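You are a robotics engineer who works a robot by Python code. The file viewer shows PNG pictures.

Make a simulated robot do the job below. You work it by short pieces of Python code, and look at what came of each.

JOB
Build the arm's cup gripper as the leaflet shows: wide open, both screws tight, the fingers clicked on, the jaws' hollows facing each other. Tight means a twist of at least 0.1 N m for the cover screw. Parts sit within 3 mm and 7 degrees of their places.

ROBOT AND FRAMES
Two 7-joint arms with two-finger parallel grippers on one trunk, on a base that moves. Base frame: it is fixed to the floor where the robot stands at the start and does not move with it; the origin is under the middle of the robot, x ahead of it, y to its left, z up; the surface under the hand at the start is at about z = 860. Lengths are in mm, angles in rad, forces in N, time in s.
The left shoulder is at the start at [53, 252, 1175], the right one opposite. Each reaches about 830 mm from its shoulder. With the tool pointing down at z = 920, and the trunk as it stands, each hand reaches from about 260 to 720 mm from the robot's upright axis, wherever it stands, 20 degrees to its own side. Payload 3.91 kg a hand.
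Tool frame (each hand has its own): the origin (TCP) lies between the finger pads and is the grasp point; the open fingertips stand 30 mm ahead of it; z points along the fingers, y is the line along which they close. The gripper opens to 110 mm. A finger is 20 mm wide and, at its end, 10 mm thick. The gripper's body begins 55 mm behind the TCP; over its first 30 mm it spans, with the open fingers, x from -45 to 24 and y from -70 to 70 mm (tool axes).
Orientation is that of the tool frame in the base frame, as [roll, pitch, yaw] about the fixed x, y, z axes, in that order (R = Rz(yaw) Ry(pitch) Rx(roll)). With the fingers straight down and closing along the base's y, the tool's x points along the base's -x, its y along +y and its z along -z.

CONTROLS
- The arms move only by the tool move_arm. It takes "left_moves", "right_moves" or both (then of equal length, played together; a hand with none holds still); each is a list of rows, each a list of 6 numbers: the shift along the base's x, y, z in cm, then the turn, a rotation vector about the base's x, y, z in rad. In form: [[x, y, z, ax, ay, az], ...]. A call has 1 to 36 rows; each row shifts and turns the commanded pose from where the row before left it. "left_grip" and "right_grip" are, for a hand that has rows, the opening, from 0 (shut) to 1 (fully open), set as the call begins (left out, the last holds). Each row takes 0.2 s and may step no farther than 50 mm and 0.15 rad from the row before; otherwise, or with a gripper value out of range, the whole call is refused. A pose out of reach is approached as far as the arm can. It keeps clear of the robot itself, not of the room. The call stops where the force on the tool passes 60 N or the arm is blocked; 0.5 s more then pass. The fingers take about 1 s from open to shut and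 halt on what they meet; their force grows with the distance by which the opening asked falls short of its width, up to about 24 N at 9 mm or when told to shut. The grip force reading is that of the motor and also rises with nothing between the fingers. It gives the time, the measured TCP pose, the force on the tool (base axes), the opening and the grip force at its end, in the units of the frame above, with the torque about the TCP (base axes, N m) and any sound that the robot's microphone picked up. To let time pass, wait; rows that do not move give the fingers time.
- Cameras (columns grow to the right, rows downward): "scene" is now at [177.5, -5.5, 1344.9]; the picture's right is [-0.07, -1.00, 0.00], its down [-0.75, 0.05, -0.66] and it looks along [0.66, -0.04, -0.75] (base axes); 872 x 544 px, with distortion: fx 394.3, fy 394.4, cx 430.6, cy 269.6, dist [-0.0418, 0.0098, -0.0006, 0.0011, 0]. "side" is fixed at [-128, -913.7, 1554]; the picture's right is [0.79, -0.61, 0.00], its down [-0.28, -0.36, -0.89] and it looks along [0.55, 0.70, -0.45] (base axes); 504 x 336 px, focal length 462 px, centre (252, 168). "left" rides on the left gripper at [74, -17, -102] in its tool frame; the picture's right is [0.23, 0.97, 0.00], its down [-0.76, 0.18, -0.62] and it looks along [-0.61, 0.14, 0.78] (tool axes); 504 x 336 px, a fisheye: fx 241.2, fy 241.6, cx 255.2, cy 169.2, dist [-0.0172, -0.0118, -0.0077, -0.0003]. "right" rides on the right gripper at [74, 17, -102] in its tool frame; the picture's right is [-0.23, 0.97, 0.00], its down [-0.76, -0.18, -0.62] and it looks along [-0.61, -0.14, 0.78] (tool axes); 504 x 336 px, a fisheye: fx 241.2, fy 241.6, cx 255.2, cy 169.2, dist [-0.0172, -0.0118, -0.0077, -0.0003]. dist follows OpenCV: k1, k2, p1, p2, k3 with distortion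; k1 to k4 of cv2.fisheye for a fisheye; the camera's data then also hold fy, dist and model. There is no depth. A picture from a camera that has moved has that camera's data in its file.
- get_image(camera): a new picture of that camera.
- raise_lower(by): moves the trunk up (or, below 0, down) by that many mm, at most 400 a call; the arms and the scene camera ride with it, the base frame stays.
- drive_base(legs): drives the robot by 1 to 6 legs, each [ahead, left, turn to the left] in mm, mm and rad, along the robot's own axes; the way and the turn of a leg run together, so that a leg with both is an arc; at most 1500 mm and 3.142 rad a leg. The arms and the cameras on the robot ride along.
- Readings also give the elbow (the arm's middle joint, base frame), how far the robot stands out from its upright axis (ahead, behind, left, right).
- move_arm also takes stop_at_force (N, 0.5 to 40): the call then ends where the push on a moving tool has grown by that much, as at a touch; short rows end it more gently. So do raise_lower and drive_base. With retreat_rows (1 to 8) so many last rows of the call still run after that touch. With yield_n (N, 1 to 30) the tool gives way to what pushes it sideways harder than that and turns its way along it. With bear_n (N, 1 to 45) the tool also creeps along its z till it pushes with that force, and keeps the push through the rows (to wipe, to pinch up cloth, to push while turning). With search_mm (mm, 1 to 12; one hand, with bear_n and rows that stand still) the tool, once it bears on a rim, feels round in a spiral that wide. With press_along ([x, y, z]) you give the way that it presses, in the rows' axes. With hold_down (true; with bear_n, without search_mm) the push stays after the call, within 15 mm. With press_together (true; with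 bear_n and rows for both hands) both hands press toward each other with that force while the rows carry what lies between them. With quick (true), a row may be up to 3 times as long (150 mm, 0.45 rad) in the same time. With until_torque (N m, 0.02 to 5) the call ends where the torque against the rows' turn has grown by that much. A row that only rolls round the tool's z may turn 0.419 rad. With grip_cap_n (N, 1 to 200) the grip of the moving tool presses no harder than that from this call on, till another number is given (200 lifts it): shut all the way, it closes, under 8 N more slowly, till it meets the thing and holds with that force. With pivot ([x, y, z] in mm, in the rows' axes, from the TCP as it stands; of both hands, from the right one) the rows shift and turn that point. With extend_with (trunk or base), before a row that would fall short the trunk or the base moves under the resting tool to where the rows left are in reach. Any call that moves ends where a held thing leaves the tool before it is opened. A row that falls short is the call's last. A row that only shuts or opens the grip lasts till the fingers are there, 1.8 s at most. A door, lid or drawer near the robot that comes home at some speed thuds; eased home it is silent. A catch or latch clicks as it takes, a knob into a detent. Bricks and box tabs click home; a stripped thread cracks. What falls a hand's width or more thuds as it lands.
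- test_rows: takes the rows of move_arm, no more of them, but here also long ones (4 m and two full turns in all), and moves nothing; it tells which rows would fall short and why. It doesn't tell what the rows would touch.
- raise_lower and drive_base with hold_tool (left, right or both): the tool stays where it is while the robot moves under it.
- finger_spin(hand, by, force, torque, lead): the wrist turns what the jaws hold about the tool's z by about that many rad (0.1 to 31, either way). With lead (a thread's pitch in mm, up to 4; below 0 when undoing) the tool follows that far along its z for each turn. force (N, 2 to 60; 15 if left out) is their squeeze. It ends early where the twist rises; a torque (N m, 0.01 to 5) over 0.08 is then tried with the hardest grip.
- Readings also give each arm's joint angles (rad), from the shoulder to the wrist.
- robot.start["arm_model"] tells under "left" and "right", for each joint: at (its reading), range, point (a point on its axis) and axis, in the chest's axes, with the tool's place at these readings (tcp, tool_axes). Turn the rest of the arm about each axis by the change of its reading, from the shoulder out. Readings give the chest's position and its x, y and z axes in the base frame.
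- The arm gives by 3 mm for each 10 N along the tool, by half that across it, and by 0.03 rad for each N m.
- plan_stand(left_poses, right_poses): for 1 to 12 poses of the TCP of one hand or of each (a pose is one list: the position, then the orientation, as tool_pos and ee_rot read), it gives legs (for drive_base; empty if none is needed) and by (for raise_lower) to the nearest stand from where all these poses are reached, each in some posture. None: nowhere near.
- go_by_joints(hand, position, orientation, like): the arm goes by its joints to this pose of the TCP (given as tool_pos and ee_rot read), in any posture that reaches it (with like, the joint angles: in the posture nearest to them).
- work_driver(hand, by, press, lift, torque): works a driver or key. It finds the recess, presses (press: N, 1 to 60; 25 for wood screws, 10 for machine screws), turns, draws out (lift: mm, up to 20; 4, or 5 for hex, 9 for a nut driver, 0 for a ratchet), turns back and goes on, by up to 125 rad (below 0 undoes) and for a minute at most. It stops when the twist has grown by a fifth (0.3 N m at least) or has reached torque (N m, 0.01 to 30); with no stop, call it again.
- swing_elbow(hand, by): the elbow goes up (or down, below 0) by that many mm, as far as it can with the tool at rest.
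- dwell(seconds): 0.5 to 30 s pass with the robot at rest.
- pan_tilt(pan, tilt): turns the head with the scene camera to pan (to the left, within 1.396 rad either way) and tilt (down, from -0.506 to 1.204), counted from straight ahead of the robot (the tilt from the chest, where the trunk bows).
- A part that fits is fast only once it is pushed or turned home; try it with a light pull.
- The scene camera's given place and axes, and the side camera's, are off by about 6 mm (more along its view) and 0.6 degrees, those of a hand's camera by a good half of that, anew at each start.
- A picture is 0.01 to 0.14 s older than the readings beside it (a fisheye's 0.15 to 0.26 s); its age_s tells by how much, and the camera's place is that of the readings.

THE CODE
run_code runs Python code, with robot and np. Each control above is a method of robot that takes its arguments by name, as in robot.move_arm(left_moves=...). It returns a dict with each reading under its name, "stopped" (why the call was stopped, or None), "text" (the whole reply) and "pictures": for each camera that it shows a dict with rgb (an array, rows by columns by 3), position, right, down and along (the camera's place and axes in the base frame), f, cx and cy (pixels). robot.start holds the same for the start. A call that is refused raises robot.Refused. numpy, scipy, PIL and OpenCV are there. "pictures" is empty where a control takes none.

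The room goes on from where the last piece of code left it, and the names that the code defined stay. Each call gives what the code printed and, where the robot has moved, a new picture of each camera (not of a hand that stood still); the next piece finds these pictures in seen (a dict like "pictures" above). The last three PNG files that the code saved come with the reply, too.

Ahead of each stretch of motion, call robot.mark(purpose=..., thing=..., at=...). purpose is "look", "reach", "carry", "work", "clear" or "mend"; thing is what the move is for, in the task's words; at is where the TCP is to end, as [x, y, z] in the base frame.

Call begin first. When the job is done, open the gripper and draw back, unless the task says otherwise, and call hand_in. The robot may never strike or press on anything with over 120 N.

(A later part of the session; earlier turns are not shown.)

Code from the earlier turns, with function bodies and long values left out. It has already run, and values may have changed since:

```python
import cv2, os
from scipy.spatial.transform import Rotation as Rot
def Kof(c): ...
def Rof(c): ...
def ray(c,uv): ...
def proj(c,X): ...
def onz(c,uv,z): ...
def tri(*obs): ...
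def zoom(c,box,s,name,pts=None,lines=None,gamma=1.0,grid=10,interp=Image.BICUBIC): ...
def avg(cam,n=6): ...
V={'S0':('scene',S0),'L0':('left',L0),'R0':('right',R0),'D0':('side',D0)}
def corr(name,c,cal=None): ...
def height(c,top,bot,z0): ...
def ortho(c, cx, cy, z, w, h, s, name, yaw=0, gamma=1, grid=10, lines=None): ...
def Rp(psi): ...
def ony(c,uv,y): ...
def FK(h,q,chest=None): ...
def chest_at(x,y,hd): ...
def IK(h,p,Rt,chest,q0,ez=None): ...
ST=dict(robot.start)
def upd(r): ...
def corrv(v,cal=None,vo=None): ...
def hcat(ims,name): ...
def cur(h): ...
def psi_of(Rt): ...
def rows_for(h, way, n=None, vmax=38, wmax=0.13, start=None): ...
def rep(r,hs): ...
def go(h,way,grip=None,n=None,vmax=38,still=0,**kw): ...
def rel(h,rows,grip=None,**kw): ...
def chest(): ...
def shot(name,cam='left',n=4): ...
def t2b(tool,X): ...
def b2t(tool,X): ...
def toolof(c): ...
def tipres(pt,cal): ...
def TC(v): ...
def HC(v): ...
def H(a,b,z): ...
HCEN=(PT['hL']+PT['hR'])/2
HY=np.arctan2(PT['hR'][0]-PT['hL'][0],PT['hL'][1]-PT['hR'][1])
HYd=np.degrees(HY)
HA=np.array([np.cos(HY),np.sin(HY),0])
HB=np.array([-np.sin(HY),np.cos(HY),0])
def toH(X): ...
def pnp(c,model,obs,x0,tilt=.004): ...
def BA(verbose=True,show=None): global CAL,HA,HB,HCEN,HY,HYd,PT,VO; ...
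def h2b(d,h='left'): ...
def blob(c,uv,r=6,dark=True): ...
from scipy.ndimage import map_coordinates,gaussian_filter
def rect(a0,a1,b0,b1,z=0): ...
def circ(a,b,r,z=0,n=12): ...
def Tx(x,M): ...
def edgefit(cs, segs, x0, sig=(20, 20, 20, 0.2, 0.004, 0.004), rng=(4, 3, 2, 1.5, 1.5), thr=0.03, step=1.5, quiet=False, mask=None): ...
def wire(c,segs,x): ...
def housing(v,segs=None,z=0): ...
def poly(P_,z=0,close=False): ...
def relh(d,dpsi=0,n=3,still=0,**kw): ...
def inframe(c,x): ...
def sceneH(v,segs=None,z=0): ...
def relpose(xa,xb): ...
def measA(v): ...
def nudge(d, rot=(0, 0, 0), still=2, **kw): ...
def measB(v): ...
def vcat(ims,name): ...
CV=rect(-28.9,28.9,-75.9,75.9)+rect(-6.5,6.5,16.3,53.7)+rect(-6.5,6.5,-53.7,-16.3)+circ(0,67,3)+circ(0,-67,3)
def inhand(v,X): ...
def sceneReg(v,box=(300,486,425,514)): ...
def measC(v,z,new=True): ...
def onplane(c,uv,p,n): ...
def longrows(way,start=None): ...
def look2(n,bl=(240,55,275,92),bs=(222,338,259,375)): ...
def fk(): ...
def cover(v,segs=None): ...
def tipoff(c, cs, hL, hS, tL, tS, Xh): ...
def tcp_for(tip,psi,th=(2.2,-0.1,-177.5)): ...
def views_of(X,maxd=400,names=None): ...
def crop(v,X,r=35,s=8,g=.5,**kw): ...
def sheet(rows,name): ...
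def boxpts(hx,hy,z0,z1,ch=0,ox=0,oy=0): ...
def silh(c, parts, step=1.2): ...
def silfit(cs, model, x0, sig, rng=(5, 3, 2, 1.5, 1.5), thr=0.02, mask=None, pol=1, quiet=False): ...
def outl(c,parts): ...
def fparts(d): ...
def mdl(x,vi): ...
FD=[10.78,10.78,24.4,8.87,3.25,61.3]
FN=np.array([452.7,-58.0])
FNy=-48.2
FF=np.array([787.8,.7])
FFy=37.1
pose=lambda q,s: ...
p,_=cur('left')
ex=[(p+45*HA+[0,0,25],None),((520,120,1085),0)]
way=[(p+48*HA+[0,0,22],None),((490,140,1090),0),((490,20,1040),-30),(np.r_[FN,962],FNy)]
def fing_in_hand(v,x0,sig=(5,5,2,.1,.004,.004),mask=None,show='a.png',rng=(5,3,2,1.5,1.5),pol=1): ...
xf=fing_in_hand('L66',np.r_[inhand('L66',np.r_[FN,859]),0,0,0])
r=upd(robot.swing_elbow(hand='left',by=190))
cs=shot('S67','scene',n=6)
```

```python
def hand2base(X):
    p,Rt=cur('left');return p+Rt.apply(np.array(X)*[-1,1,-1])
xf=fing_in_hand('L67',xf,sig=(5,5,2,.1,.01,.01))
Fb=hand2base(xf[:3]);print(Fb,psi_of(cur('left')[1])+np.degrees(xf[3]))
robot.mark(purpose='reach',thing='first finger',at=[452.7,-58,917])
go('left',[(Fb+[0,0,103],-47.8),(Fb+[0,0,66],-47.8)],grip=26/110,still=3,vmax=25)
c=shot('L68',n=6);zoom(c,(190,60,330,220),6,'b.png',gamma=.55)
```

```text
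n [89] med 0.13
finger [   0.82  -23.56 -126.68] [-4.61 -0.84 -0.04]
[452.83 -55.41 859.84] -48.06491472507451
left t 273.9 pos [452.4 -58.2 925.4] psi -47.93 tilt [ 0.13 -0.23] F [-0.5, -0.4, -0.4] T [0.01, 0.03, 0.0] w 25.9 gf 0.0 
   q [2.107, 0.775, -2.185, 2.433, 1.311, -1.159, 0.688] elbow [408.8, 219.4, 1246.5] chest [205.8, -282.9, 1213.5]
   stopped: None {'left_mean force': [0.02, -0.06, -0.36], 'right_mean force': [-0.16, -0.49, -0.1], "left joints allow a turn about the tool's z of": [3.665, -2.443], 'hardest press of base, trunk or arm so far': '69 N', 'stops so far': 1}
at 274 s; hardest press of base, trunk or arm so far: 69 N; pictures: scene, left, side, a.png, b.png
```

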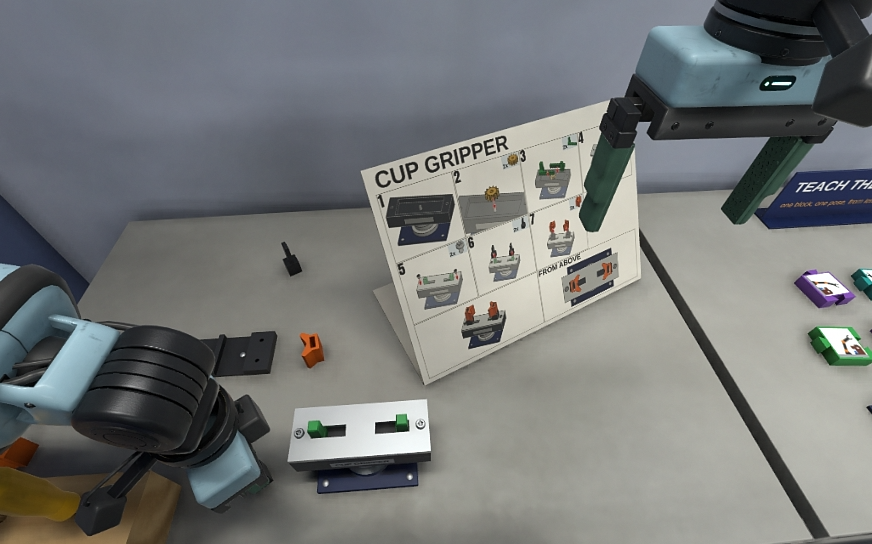

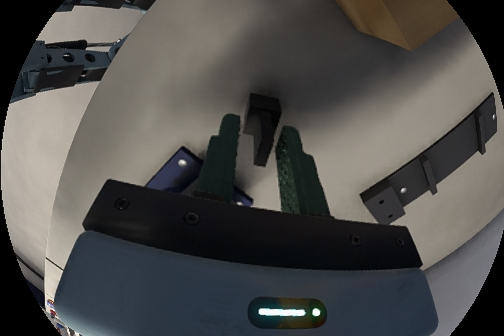

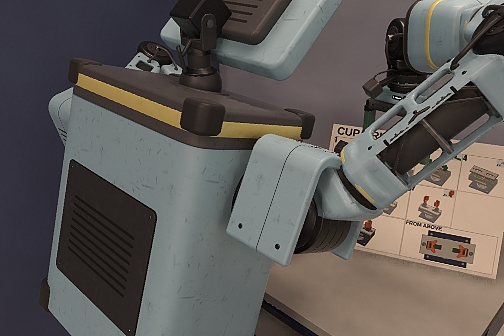

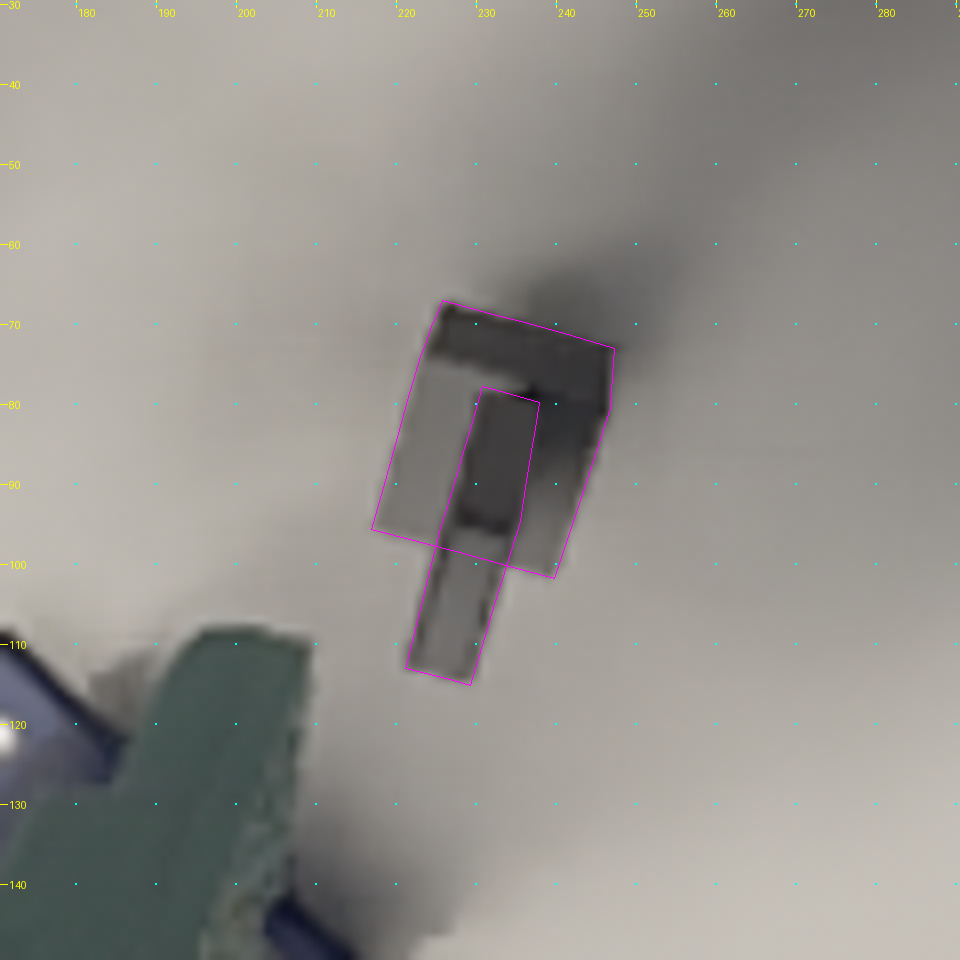

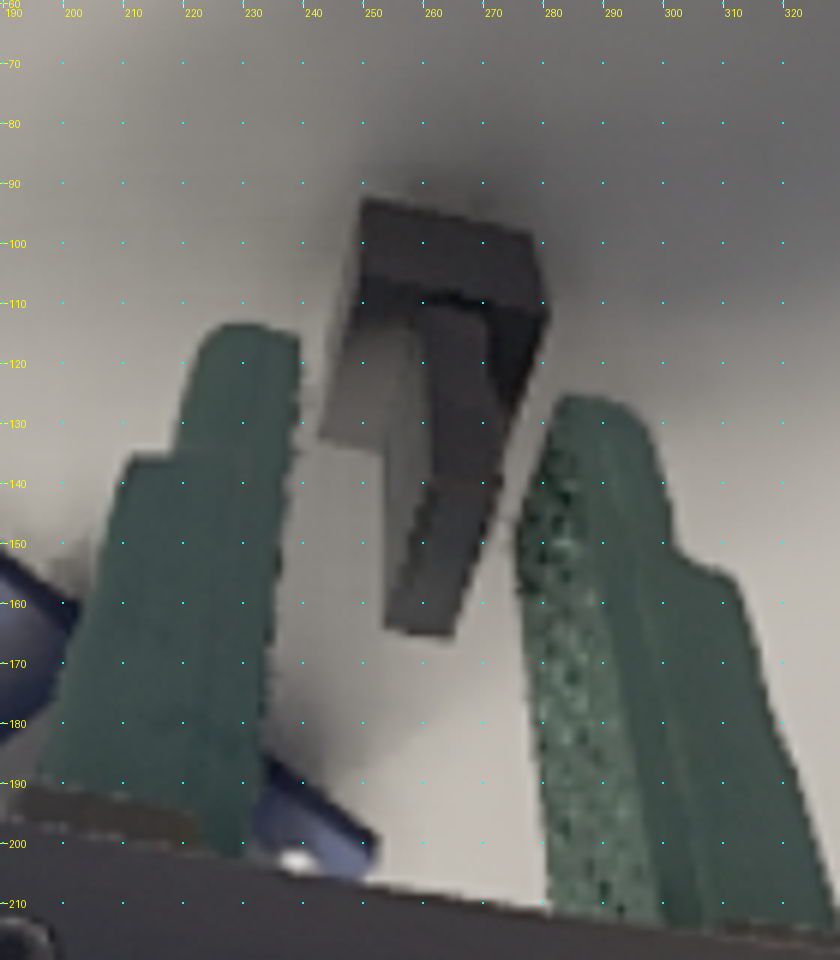

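```python
xf=fing_in_hand('L68',[0,1,-66,0,0,0],sig=(5,5,3,.1,.006,.006),rng=(3,2,1.5,1.5));print(inhand('L68',np.r_[FN,859]))
```

```text
n [132] med 0.13
finger [ -1.38   1.99 -66.63] [-0.69 -0.12 -0.12]
[  0.18   1.45 -66.21]
at 274 s; hardest press of base, trunk or arm so far: 69 N; pictures: a.png
```

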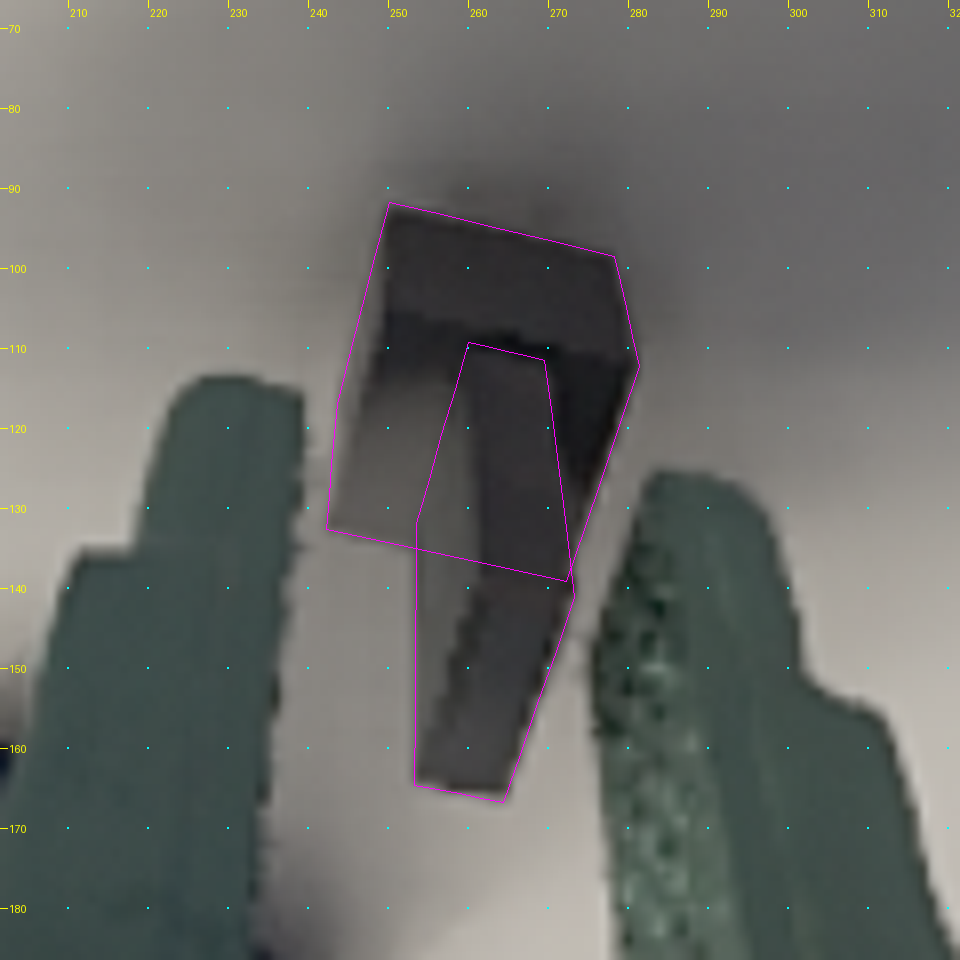

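```python
relh([-1.0,1.5,-7.8],dpsi=-.5,n=3,still=1)
rel('left',[[0,0,0],[0,0,0]],grip=0)
c=shot('L69',n=6)
def notgreen(v):
    rgb=np.asarray(V[v][1]['rgb'],float);g=gaussian_filter(rgb,(.7,.7,0));m=(g[...,1]>g[...,0]*1.12+1)&(g.mean(2)<130)
    m=cv2.dilate(m.astype(np.uint8),np.ones((5,5),np.uint8))>0
    return lambda vi,p:~m[np.clip(np.round(p[:,1]).astype(int),0,335),np.clip(np.round(p[:,0]).astype(int),0,503)]
xf=fing_in_hand('L69',[0,.2,-58.8,0,0,0],sig=(3,.3,1,.01,.004,.006),rng=(3,2,1.5,1.5),mask=notgreen('L69'))
```

```text
left t 274.8 pos [453.4 -54.5 918.9] psi -48.39 tilt [ 0.17 -0.2 ] F [-0.4, 0.0, 0.7] T [-0.01, -0.01, 0.02] w 25.9 gf 0.0 
   q [2.093, 0.784, -2.197, 2.424, 1.288, -1.15, 0.67] elbow [406.3, 219.7, 1243.1] chest [205.7, -282.9, 1213.5]
   stopped: None {"left joints allow a turn about the tool's z of": [3.665, -2.443], 'hardest press of base, trunk or arm so far': '69 N', 'stops so far': 1}
left t 275.8 pos [453.4 -54.5 918.9] psi -48.39 tilt [ 0.17 -0.2 ] F [0.0, 0.5, 0.0] T [-0.05, 0.01, 0.04] w 6.4 gf 23.8 
   q [2.093, 0.784, -2.197, 2.424, 1.288, -1.15, 0.67] elbow [408.5, 220.5, 1243.3] chest [205.8, -282.9, 1213.5]
   stopped: None {'left_mean force': [-0.24, -0.01, -0.15], 'right_mean force': [-0.04, -0.03, 0.05], "left joints allow a turn about the tool's z of": [3.665, -2.443], 'hardest press of base, trunk or arm so far': '69 N', 'stops so far': 1}
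n [42] med 0.13
finger [  0.52   0.27 -59.52] [0.26 0.05 0.06]
at 276 s; hardest press of base, trunk or arm so far: 69 N; pictures: scene, left, side, a.png
```

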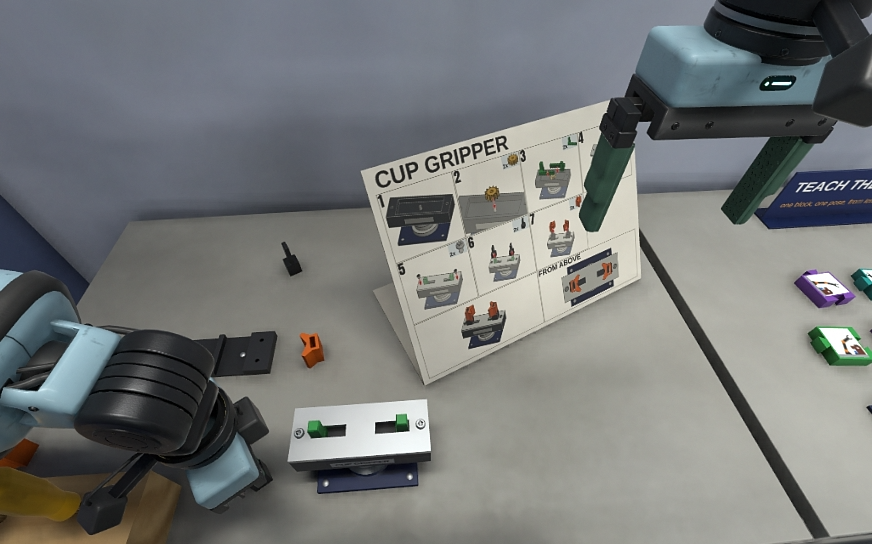

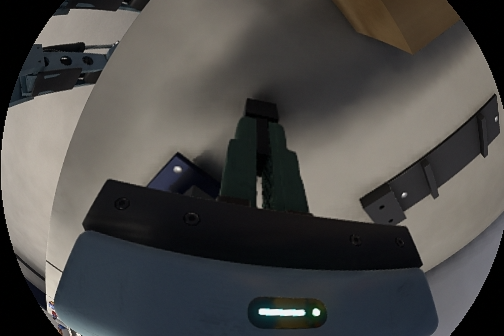

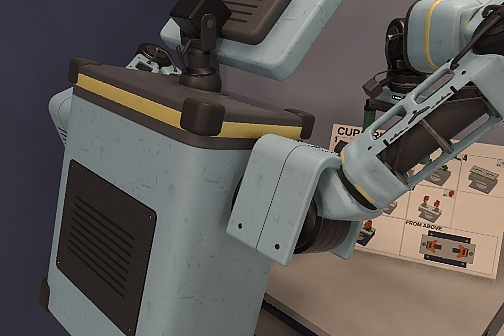

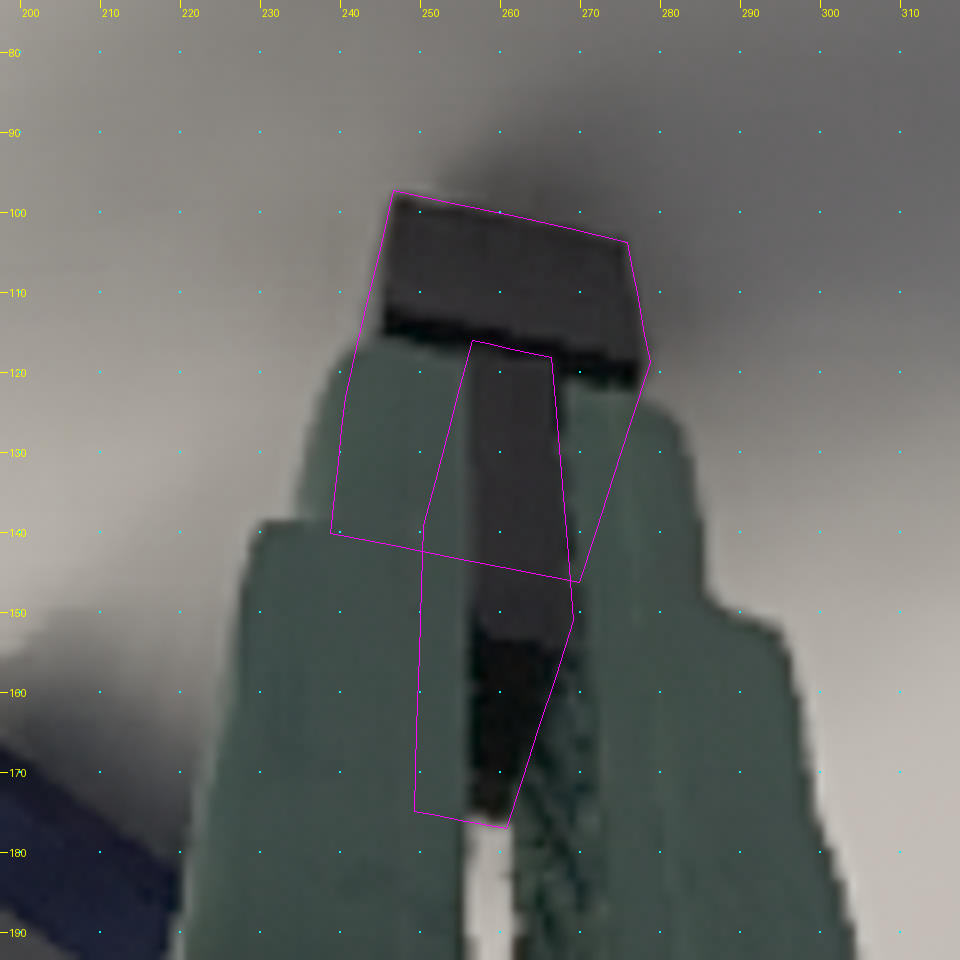

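```python
AM=robot.start['arm_model']['left'];print(AM)
```

```text
{'at': [1.98252, 0.61244, -1.20637, 1.91742, 1.71409, -1.91498, 1.33186], 'range': [[-1.15192, 2.96706], [-0.40143, 2.56563], [-2.56563, 2.56563], [0.03491, 2.51327], [-2.86234, 2.86234], [-2.00713, 2.00713], [-3.00197, 3.00197]], 'point': [[20.0, 182.0, 0.0], [20.0, 252.0, 0.0], [94.9, 309.4, 32.7], [280.0, 420.4, 125.2], [312.0, 338.9, 179.1], [327.5, 147.9, 262.3], [348.8, 147.9, 211.6]], 'axis': [[0.0, -1.0, 0.0], [-0.4002, 0.0, 0.9164], [-0.7499, -0.5749, -0.3275], [0.5617, -0.2916, -0.7742], [-0.074, 0.9143, -0.3981], [-0.8958, -0.2364, -0.3764], [-0.3876, 0.0009, 0.9218]], 'slides': [False, False, False, False, False, False, False], 'tcp': [401.1, 147.7, 87.1], 'tool_axes': [[-0.9218, 0.0003, -0.3876], [0.0006, 1.0, -0.0007], [0.3876, -0.0009, -0.9218]]}
at 276 s; hardest press of base, trunk or arm so far: 69 N; pictures: none, as the robot has not moved
```

```python
Q0=np.array(AM['at']);JP=np.array(AM['point'],float);JA=np.array(AM['axis'],float);JA/=np.linalg.norm(JA,axis=1)[:,None];RNG=np.array(AM['range'])
def chest():
    return np.array(ST['chest position'],float),Rot.from_matrix(np.array(ST['chest axes']).T).as_matrix()
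def fk(q,ch=None):
    t,Rm=ch or chest();t=t.copy();P_=[];A=[]
    for i in range(7):
        P_.append(Rm@JP[i]+t);A.append(Rm@JA[i]);Ri=Rot.from_rotvec(JA[i]*(q[i]-Q0[i])).as_matrix()
        t=t+Rm@(JP[i]-Ri@JP[i]);Rm=Rm@Ri
    return Rm@np.array(AM['tcp'])+t,Rot.from_matrix(Rm@np.array(AM['tool_axes']).T),np.array(P_),np.array(A)
x_,R_,P_,A_=fk(ST['left_joint angles']);print(x_,psi_of(R_),P_,ST['left_elbow'])
def simq(q,rows,ch=None,k=0,W=np.ones(7),qr=None):
    q=np.array(q,float);o=[q.copy()];xt,Rt,_,_=fk(q,ch);qr=Q0 if qr is None else qr
    for r_ in rows:
        for s in range(2):
            xt=xt+np.array(r_[:3])*5;Rt=Rot.from_rotvec(np.array(r_[3:])/2)*Rt
            for it in range(2):
                x_,R_,P_,A_=fk(q,ch);J=np.vstack([np.cross(A_,x_-P_).T/1000,A_.T]);e=np.r_[(xt-x_)/1000,(Rt*R_.inv()).as_rotvec()]
                Jp=W[:,None]*np.linalg.pinv(J*W);q=q+Jp@e+k*(np.eye(7)-Jp@J)@(qr-q)
        o.append(q.copy())
    return np.array(o)
def tst(q,way,qe,vmax=38,**kw):
    x_,R_,_,_=fk(q);rows=rows_for('left',way,start=(x_,R_),vmax=vmax)
    for k in (0,.01,.03,.1):
        Q=simq(q,rows,k=k,**kw);print(k,np.round(Q[-1],2),fk(Q[-1])[2][3])
    print('real',qe,fk(qe)[2][3])
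p=np.array([379.3,170,1071.8])
tst([1.176,1.908,-0.768,2.423,1.803,-1.48,0.599],[(p+48*HA+[0,0,22],None),((490,140,1090),0),((490,20,1040),-30),((466,-39,987),-43.5)],[1.466,0.935,-1.232,2.443,1.388,-1.754,0.548])
tst([2.431,0.801,-2.297,2.443,1.562,-1.091,0.611],[((452.8,-55.4,963),-47.8),((452.4,-58,925.4),-47.8)],[2.107,0.775,-2.185,2.433,1.311,-1.159,0.688],vmax=25)
```

```text
[452.14 -54.13 917.79] -48.33282382353186 [[ 198.78 -100.05 1207.23]
 [ 188.85  -30.75 1207.23]
 [ 247.42   48.87 1221.5 ]
 [ 406.53  220.45 1241.09]
 [ 440.37  135.94 1193.29]
 [ 451.61  -54.35 1107.82]
 [ 451.79  -54.25 1052.83]] [408.5, 220.5, 1243.3]
0 [ 1.17  0.82 -0.9   2.43  1.33 -1.98  0.5 ] [ 350.24  222.28 1060.4 ]
0.01 [ 1.33  0.89 -1.08  2.43  1.37 -1.85  0.53] [ 354.76  237.77 1097.67]
0.03 [ 1.52  0.94 -1.29  2.43  1.42 -1.72  0.55] [ 359.26  247.75 1136.31]
0.1 [ 1.64  0.95 -1.42  2.43  1.44 -1.65  0.56] [ 361.67  250.84 1157.5 ]
real [1.466, 0.935, -1.232, 2.443, 1.388, -1.754, 0.548] [ 356.12  246.76 1125.72]
0 [ 2.25  0.69 -2.34  2.43  1.34 -1.01  0.72] [ 419.44  198.56 1283.88]
0.01 [ 2.15  0.76 -2.22  2.43  1.33 -1.12  0.69] [ 411.12  214.   1255.43]
0.03 [ 1.97  0.83 -2.03  2.43  1.3  -1.27  0.65] [ 397.98  229.75 1213.03]
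0.1 [ 1.66  0.89 -1.69  2.43  1.25 -1.49  0.58] [ 377.31  239.3  1150.81]
real [2.107, 0.775, -2.185, 2.433, 1.311, -1.159, 0.688] [ 408.34  218.25 1245.34]
at 276 s; hardest press of base, trunk or arm so far: 69 N; pictures: none, as the robot has not moved
```

```python
def clear_of(q,ch=None):
    _,_,P_,_=fk(q,ch);pts=np.r_[np.linspace(P_[1],P_[3],15),np.linspace(P_[3],P_[5],20)];o=[]
    for cx,cy,top,rad in ((382,170,1083,26),(392,86,1053,15)):
        dh=np.maximum(0,np.hypot(pts[:,0]-cx,pts[:,1]-cy)-rad);dz=np.maximum(0,pts[:,2]-top);o.append(np.hypot(dh,dz).min())
    return np.array(o)
print('at contact',clear_of([1.466,0.935,-1.232,2.443,1.388,-1.754,0.548]),'now',clear_of(ST['left_joint angles']))
def predict(rows,q=None,k=.025,every=3):
    Q=simq(ST['left_joint angles'] if q is None else q,rows,k=k)
    for i in list(range(0,len(Q)-1,every))+[len(Q)-1]:
        x_,_,P_,_=fk(Q[i]);print(i,np.round(x_),'elbow',np.round(P_[3]),'clear',np.round(clear_of(Q[i])),'lim',np.round(np.minimum(Q[i]-RNG[:,0],RNG[:,1]-Q[i]).min(),2))
    return Q[-1]
p,_=cur('left')
for ps in (HYd,):
    way=[(p+[2,-2,45],None),((462,-72,1012),-30),(H(-2,54,1028),ps-3),(H(-.5,46.8,1022),ps)]
    rows=rows_for('left',way)
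    print(robot.test_rows(left_moves=rows)['text'])
    predict(rows+[[0]*6]*3+[[0,0,-.1,0,0,0]]*28+[[0]*6]*20,every=4)
```

```text
at contact [51.21 97.84] now [114.67 111.53]
every row is in reach
0 [452. -54. 918.] elbow [ 407.  220. 1241.] clear [115. 112.] lim 0.09
4 [458. -64. 998.] elbow [ 391.  232. 1247.] clear [146. 162.] lim 0.05
8 [ 472.  -97. 1023.] elbow [ 422.  207. 1233.] clear [144. 176.] lim 0.12
12 [ 487. -135. 1021.] elbow [ 454.  172. 1211.] clear [128. 158.] lim 0.21
16 [ 487. -135. 1020.] elbow [ 454.  172. 1194.] clear [114. 145.] lim 0.21
20 [ 487. -135. 1016.] elbow [ 454.  171. 1180.] clear [103. 136.] lim 0.21
24 [ 487. -135. 1012.] elbow [ 453.  170. 1170.] clear [ 94. 128.] lim 0.21
28 [ 487. -135. 1008.] elbow [ 452.  170. 1163.] clear [ 87. 122.] lim 0.21
32 [ 487. -135. 1004.] elbow [ 451.  170. 1157.] clear [ 82. 117.] lim 0.21
36 [ 487. -135. 1000.] elbow [ 451.  169. 1152.] clear [ 77. 114.] lim 0.21
40 [ 487. -135.  996.] elbow [ 450.  169. 1148.] clear [ 73. 110.] lim 0.21
44 [ 487. -135.  993.] elbow [ 449.  169. 1145.] clear [ 71. 108.] lim 0.21
48 [ 487. -135.  993.] elbow [ 449.  169. 1144.] clear [ 70. 107.] lim 0.21
52 [ 487. -135.  993.] elbow [ 449.  169. 1143.] clear [ 69. 107.] lim 0.21
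56 [ 487. -135.  993.] elbow [ 449.  169. 1143.] clear [ 69. 107.] lim 0.21
60 [ 487. -135.  993.] elbow [ 449.  169. 1143.] clear [ 69. 106.] lim 0.21
63 [ 487. -135.  993.] elbow [ 449.  169. 1142.] clear [ 69. 106.] lim 0.21
at 276 s; hardest press of base, trunk or arm so far: 69 N; pictures: scene, side
```

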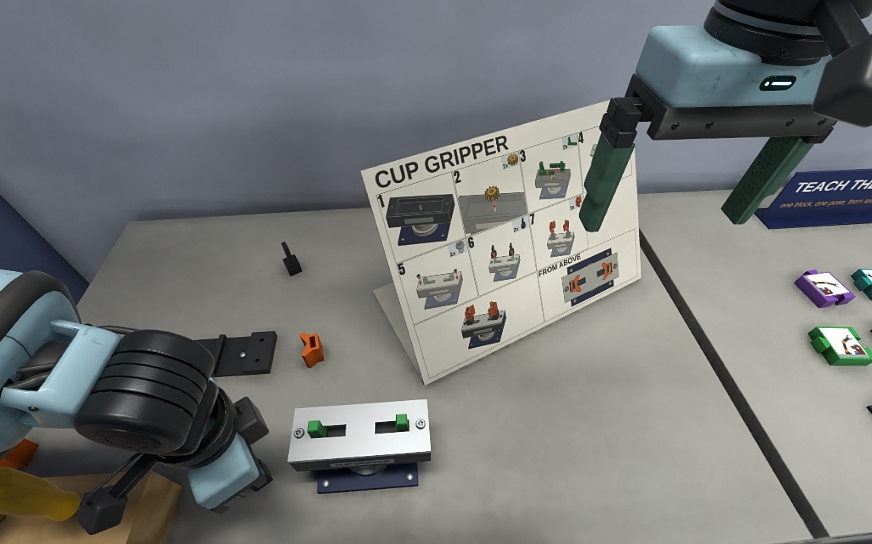

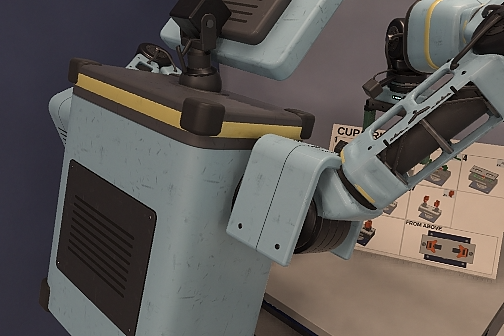

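```python
robot.mark(purpose='carry',thing='first finger to the left post',at=H(0,47,1018).tolist())
go('left',way,still=3)
c=shot('L70',n=6);cs=shot('S70','scene',n=6)
zoom(c,(120,30,340,200),6,'b.png',gamma=.6)
zoom(cs,(275,385,365,465),10,'c.png',gamma=.6)
print([ (np.round(a,1).tolist(),np.round(b,1).tolist()) for a,b in CV])
```

```text
left t 278.9 pos [ 489.  -135.1 1021.1] psi 8.40 tilt [-0.27  0.02] F [-0.8, 0.3, -0.1] T [0.01, -0.01, 0.0] w 6.4 gf 24.2 
   q [2.304, 0.536, -1.974, 2.304, 1.721, -1.199, 1.674] elbow [449.6, 154.2, 1316.7] chest [207.8, -282.8, 1214.7]
   stopped: None {'left_mean force': [0.24, -0.08, -0.24], 'right_mean force': [-0.52, 0.08, -0.07], "left joints allow a turn about the tool's z of": [4.712, -1.745], 'hardest press of base, trunk or arm so far': '69 N', 'stops so far': 1}
[([-28.9, -75.9, 0.0], [28.9, -75.9, 0.0]), ([28.9, -75.9, 0.0], [28.9, 75.9, 0.0]), ([28.9, 75.9, 0.0], [-28.9, 75.9, 0.0]), ([-28.9, 75.9, 0.0], [-28.9, -75.9, 0.0]), ([-6.5, 16.3, 0.0], [6.5, 16.3, 0.0]), ([6.5, 16.3, 0.0], [6.5, 53.7, 0.0]), ([6.5, 53.7, 0.0], [-6.5, 53.7, 0.0]), ([-6.5, 53.7, 0.0], [-6.5, 16.3, 0.0]), ([-6.5, -53.7, 0.0], [6.5, -53.7, 0.0]), ([6.5, -53.7, 0.0], [6.5, -16.3, 0.0]), ([6.5, -16.3, 0.0], [-6.5, -16.3, 0.0]), ([-6.5, -16.3, 0.0], [-6.5, -53.7, 0.0]), ([3.0, 67.0, 0.0], [2.6, 68.5, 0.0]), ([2.6, 68.5, 0.0], [1.5, 69.6, 0.0]), ([1.5, 69.6, 0.0], [0.0, 70.0, 0.0]), ([0.0, 70.0, 0.0], [-1.5, 69.6, 0.0]), ([-1.5, 69.6, 0.0], [-2.6, 68.5, 0.0]), ([-2.6, 68.5, 0.0], [-3.0, 67.0, 0.0]), ([-3.0, 67.0, 0.0], [-2.6, 65.5, 0.0]), ([-2.6, 65.5, 0.0], [-1.5, 64.4, 0.0]), ([-1.5, 64.4, 0.0], [-0.0, 64.0, 0.0]), ([-0.0, 64.0, 0.0], [1.5, 64.4, 0.0]), ([1.5, 64.4, 0.0], [2.6, 65.5, 0.0]), ([2.6, 65.5, 0.0], [3.0, 67.0, 0.0]), ([3.0, -67.0, 0.0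], [2.6, -65.5, 0.0]), ([2.6, -65.5, 0.0], [1.5, -64.4, 0.0]), ([1.5, -64.4, 0.0], [0.0, -64.0, 0.0]), ([0.0, -64.0, 0.0], [-1.5, -64.4, 0.0]), ([-1.5, -64.4, 0.0], [-2.6, -65.5, 0.0]), ([-2.6, -65.5, 0.0], [-3.0, -67.0, 0.0]), ([-3.0, -67.0, 0.0], [-2.6, -68.5, 0.0]), ([-2.6, -68.5, 0.0], [-1.5, -69.6, 0.0]), ([-1.5, -69.6, 0.0], [-0.0, -70.0, 0.0]), ([-0.0, -70.0, 0.0], [1.5, -69.6, 0.0]), ([1.5, -69.6, 0.0], [2.6, -68.5, 0.0]), ([2.6, -68.5, 0.0], [3.0, -67.0, 0.0])]
at 279 s; hardest press of base, trunk or arm so far: 69 N; pictures: scene, left, side, b.png, c.png
```

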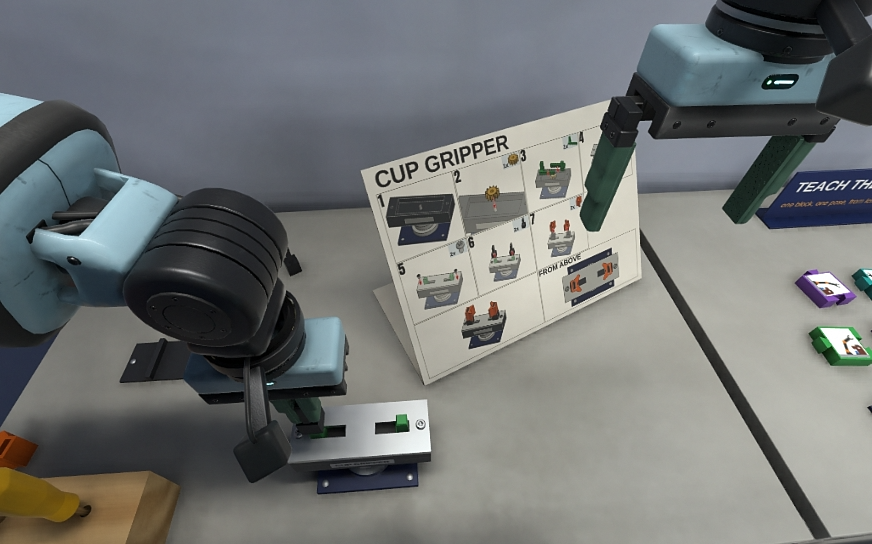

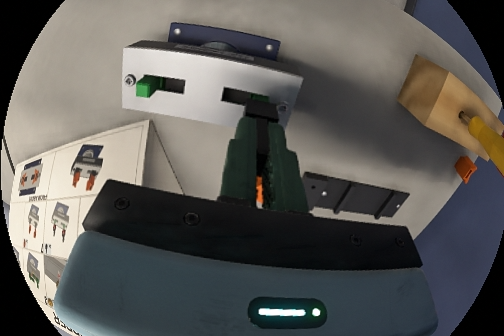

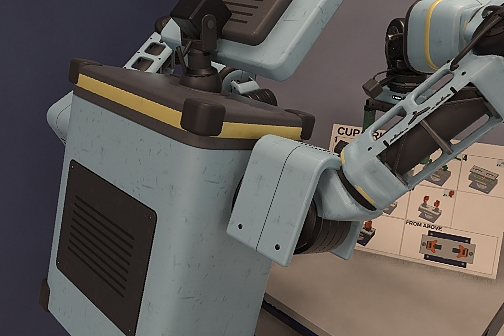

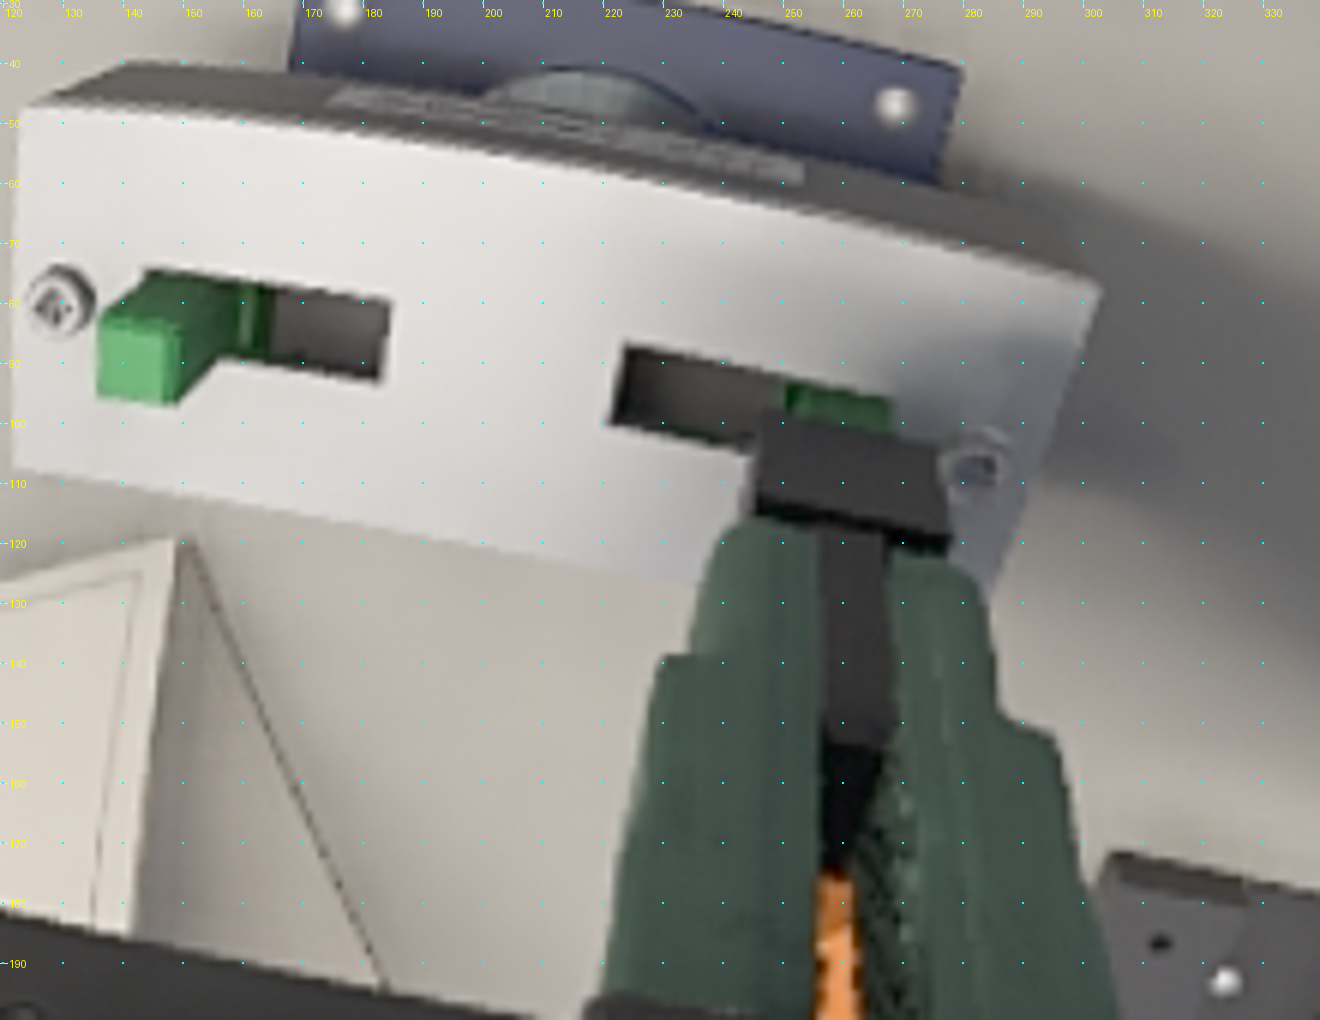

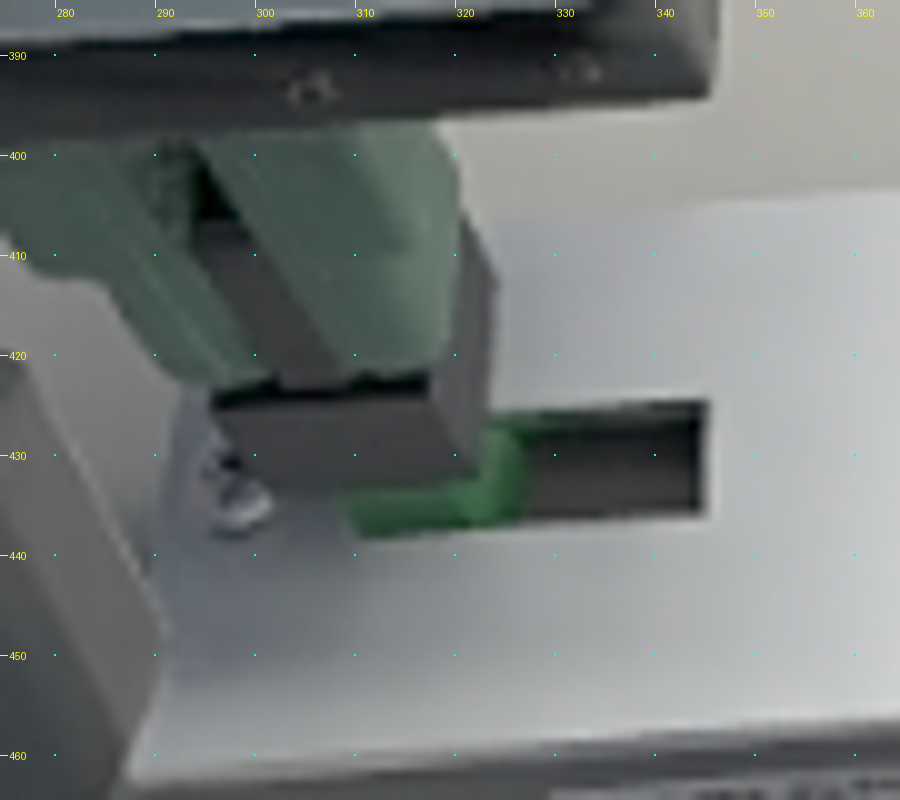

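```python
CVA=poly([(28.9,25),(28.9,-75.9),(-28.9,-75.9),(-28.9,75.9),(15,75.9)])+poly([(6.5,33),(6.5,16.3),(-6.5,16.3),(-6.5,52)])+poly([(6.5,-36),(6.5,-16.3),(-6.5,-16.3),(-6.5,-50)])
xc=cover('L70',CVA)
xf=fing_in_hand('L70',xf,sig=(3,.3,.5,.01,.004,.006),rng=(2,1.5,1.5),mask=notgreen('L70'))
print('finger in cover frame',relpose(xc,xf)*[1,1,1,57.3,57.3,57.3])
CVS=rect(-28.9,28.9,-75.9,75.9)+poly([(6.5,33),(6.5,16.3),(-6.5,16.3),(-6.5,36)])+poly([(6.5,-36),(6.5,-16.3),(-6.5,-16.3),(-6.5,-36)])
def scov(v,segs=CVS):
    c_=corrv(v);x=edgefit(c_,segs,np.r_[HCEN+[0,0,6.2],HY,0,0],sig=(4,4,3,.02,.004,.004),rng=(4,3,2,1.2,1.2));return inframe(c_,x)
cams=[scov('S63'),scov('S65'),scov('S67')]
for sgn in (1,-1):
    cc=cams+([inframe(HC('L70'),xc)] if sgn<0 else [])
    cg=[dict(k,rgb=np.repeat(np.clip(100-2*(np.asarray(k['rgb'],float)[...,1]-np.asarray(k['rgb'],float)[...,[0,2]].mean(2)),0,255)[...,None],3,2)) for k in cc]
    m=lambda x,vi:[boxpts(x[2],x[2],2,x[3],ch=.8,ox=x[0],oy=x[1])]
    x=silfit(cc,m,[0,47*sgn,6,19],[1,2,.5,2],rng=(1.5,1.2,1),pol=0);print(x)
    sheet([[zoom(k,tuple(np.r_[proj(k,[0,47*sgn,10])-20,proj(k,[0,47*sgn,10])+20]),10,None,lines=outl(k,m(x,0)),gamma=.7) for k in cc]],'b.png' if sgn>0 else 'c.png')
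hc=inframe(HC('L70'),xc)
zoom(hc,(215,75,295,130),14,'a.png',gamma=.6,lines=wire(hc,CVA,np.zeros(6))+[proj(hc,[(-6,47+s,0),(-6,47+s,19)]) for s in (-6,6)])
```

```text
fit [  0.   -45.73 -83.68] [-0.38  0.11 -0.35] n 309 / 320 med 0.19
n [20] med 0.23
finger [  0.59   0.06 -59.69] [0.4  0.07 0.05]
finger in cover frame [ 0.43 45.85 23.9   0.77 -0.05  0.39]
fit [ 495.31 -182.04  937.5 ] [ 8.14 -0.06 -0.44] n 344 / 344 med 0.17
fit [ 495.15 -182.04  937.53] [ 8.13 -0.07 -0.51] n 344 / 344 med 0.17
fit [ 495.2  -181.94  937.6 ] [ 8.16 -0.08 -0.54] n 344 / 344 med 0.17
n [34, 29, 33] med 0.09
[-1.02 46.59  5.84 22.71]
n [38, 34, 33, 30] med 0.13
[ -0.29 -47.28   6.62  19.2 ]
at 279 s; hardest press of base, trunk or arm so far: 69 N; pictures: b.png, c.png, a.png
```

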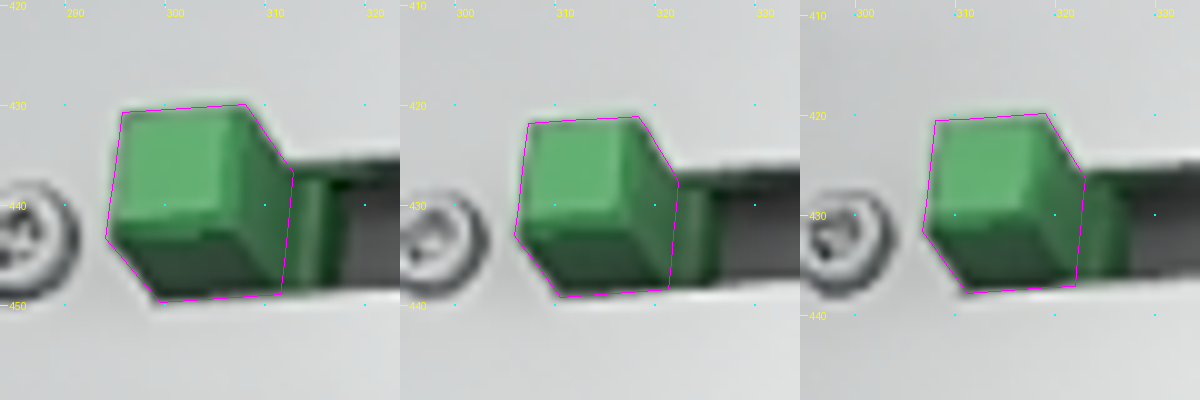

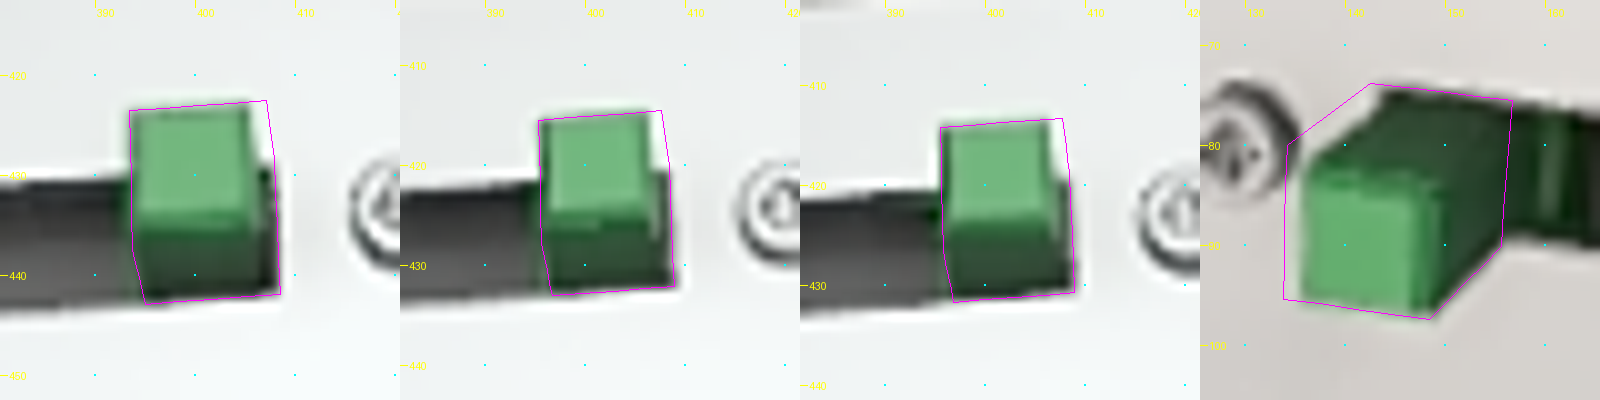

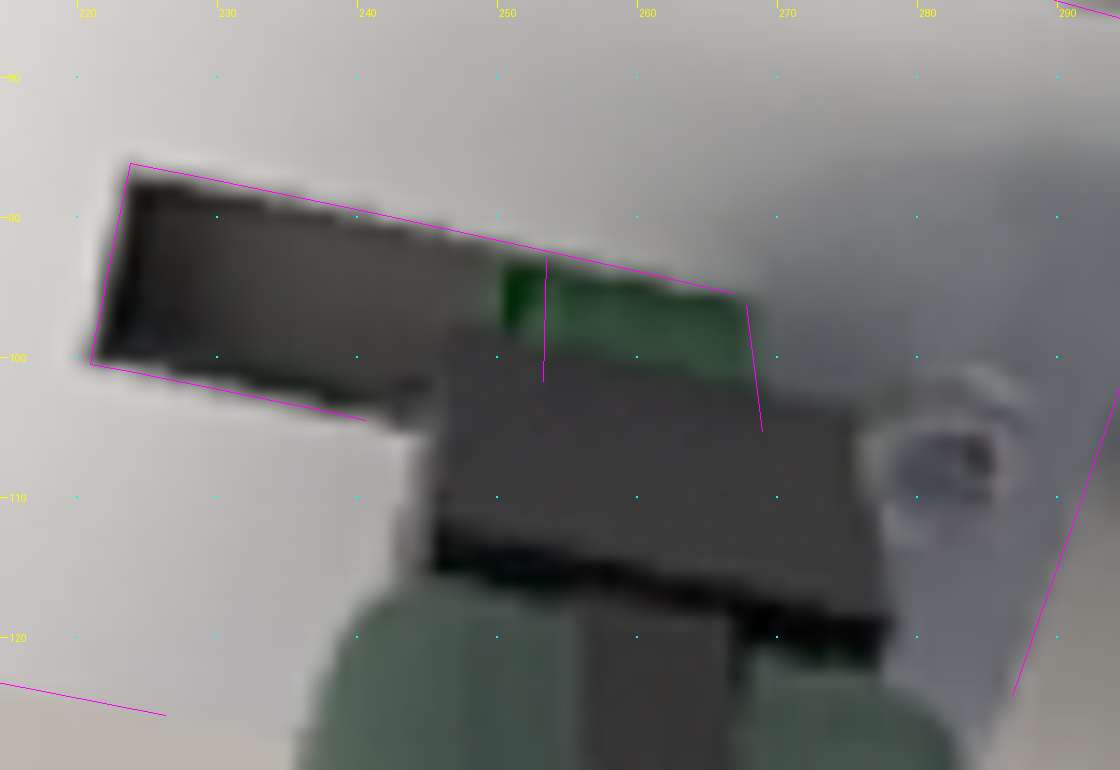

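```python
XFH=np.array([.55,.2,-59.6,0,0,0])
nudge([-.3,.8,-2.5],(.15,-.1,-.4))
c=shot('L71',n=6);xc=cover('L71',CVA)
print('finger in cover frame',relpose(xc,XFH)*[1,1,1,57.3,57.3,57.3])
```

```text
left t 279.6 pos [ 488.1 -132.8 1019.6] psi 7.94 tilt [-0.25 -0.09] F [-0.8, 0.3, 0.1] T [0.0, -0.01, 0.03] w 6.4 gf 23.7 
   q [2.299, 0.539, -1.979, 2.307, 1.712, -1.197, 1.665] elbow [446.5, 153.4, 1314.7] chest [207.9, -282.8, 1214.7]
   stopped: None {'left_mean force': [0.34, -0.01, -0.18], 'right_mean force': [0.26, -0.22, 0.35], "left joints allow a turn about the tool's z of": [4.712, -1.745], 'hardest press of base, trunk or arm so far': '69 N', 'stops so far': 1}
fit [  0.89 -47.11 -81.65] [ 0.28  0.2  -0.42] n 313 / 320 med 0.19
finger in cover frame [ 0.05 47.39 21.88 -0.28 -0.2   0.42]
at 280 s; hardest press of base, trunk or arm so far: 69 N; pictures: scene, side
```

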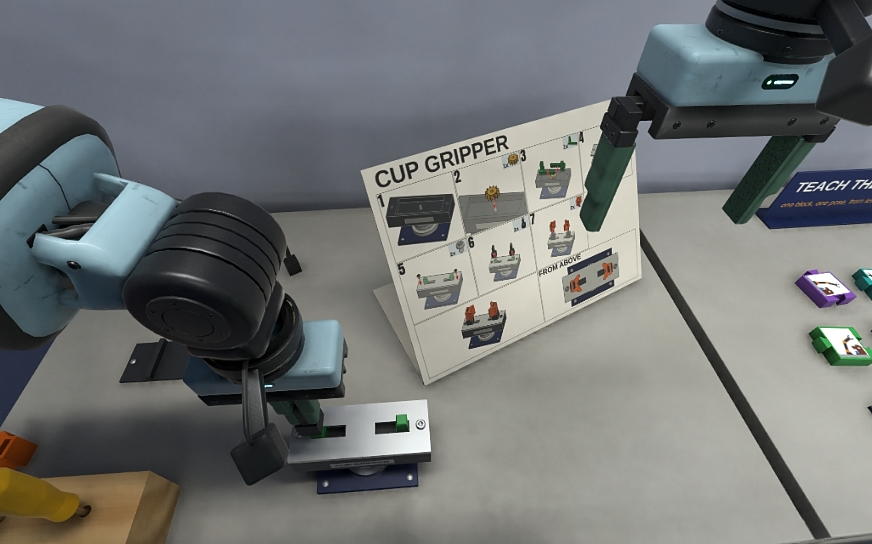

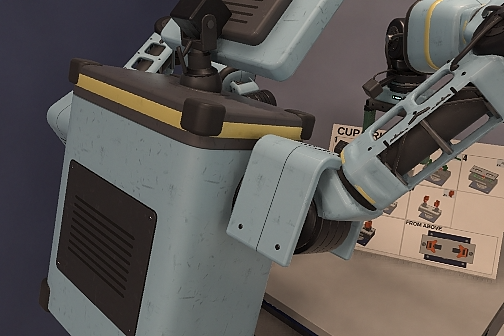

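```python
robot.mark(purpose='work',thing='first finger onto the left post',at=H(0,47,996).tolist())
rel('left',[(-.2*HB+[0,0,-2]).tolist()]+[[0,0,-2]]*2+[[0,0,-3]]*5,stop_at_force=5)
c=shot('L72',n=6);xc=cover('L72',CVA)
xf=fing_in_hand('L72',XFH,sig=(.5,.3,3,.01,.004,.006),rng=(3,2,1.5,1.5),mask=notgreen('L72'))
print('finger in cover frame',relpose(xc,XFH)*[1,1,1,57.3,57.3,57.3])
```

```text
left t 282.0 pos [ 488.2 -135.1  999.3] psi 7.94 tilt [-0.25 -0.09] F [0.8, -0.7, 0.8] T [-0.01, 0.02, 0.0] w 6.4 gf 24.0 
   q [2.258, 0.524, -2.004, 2.307, 1.653, -1.178, 1.693] elbow [452.3, 153.5, 1304.3] chest [207.8, -282.8, 1214.6]
   stopped: stopped in row 8 (left hand): the force on the tool changed by as much as was asked; the commanded pose now lies on the row's line, as far along as the tool got {"left joints allow a turn about the tool's z of": [4.712, -1.222], 'heard': 'snap', 'hardest press of base, trunk or arm so far': '69 N', 'stops so far': 1, 'stopped in row 8 (left hand)': "the force on the tool changed by as much as was asked; the commanded pose now lies on the row's line, as far along as the tool got"}
fit [  1.68 -46.15 -62.89] [ 0.26  0.12 -0.33] n 297 / 320 med 0.18
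n [39] med 0.14
finger [  0.73   0.3  -59.89] [0.11 0.01 0.02]
finger in cover frame [-0.91 46.36  3.2  -0.26 -0.12  0.33]
at 282 s; hardest press of base, trunk or arm so far: 69 N; pictures: scene, left, side, a.png
```

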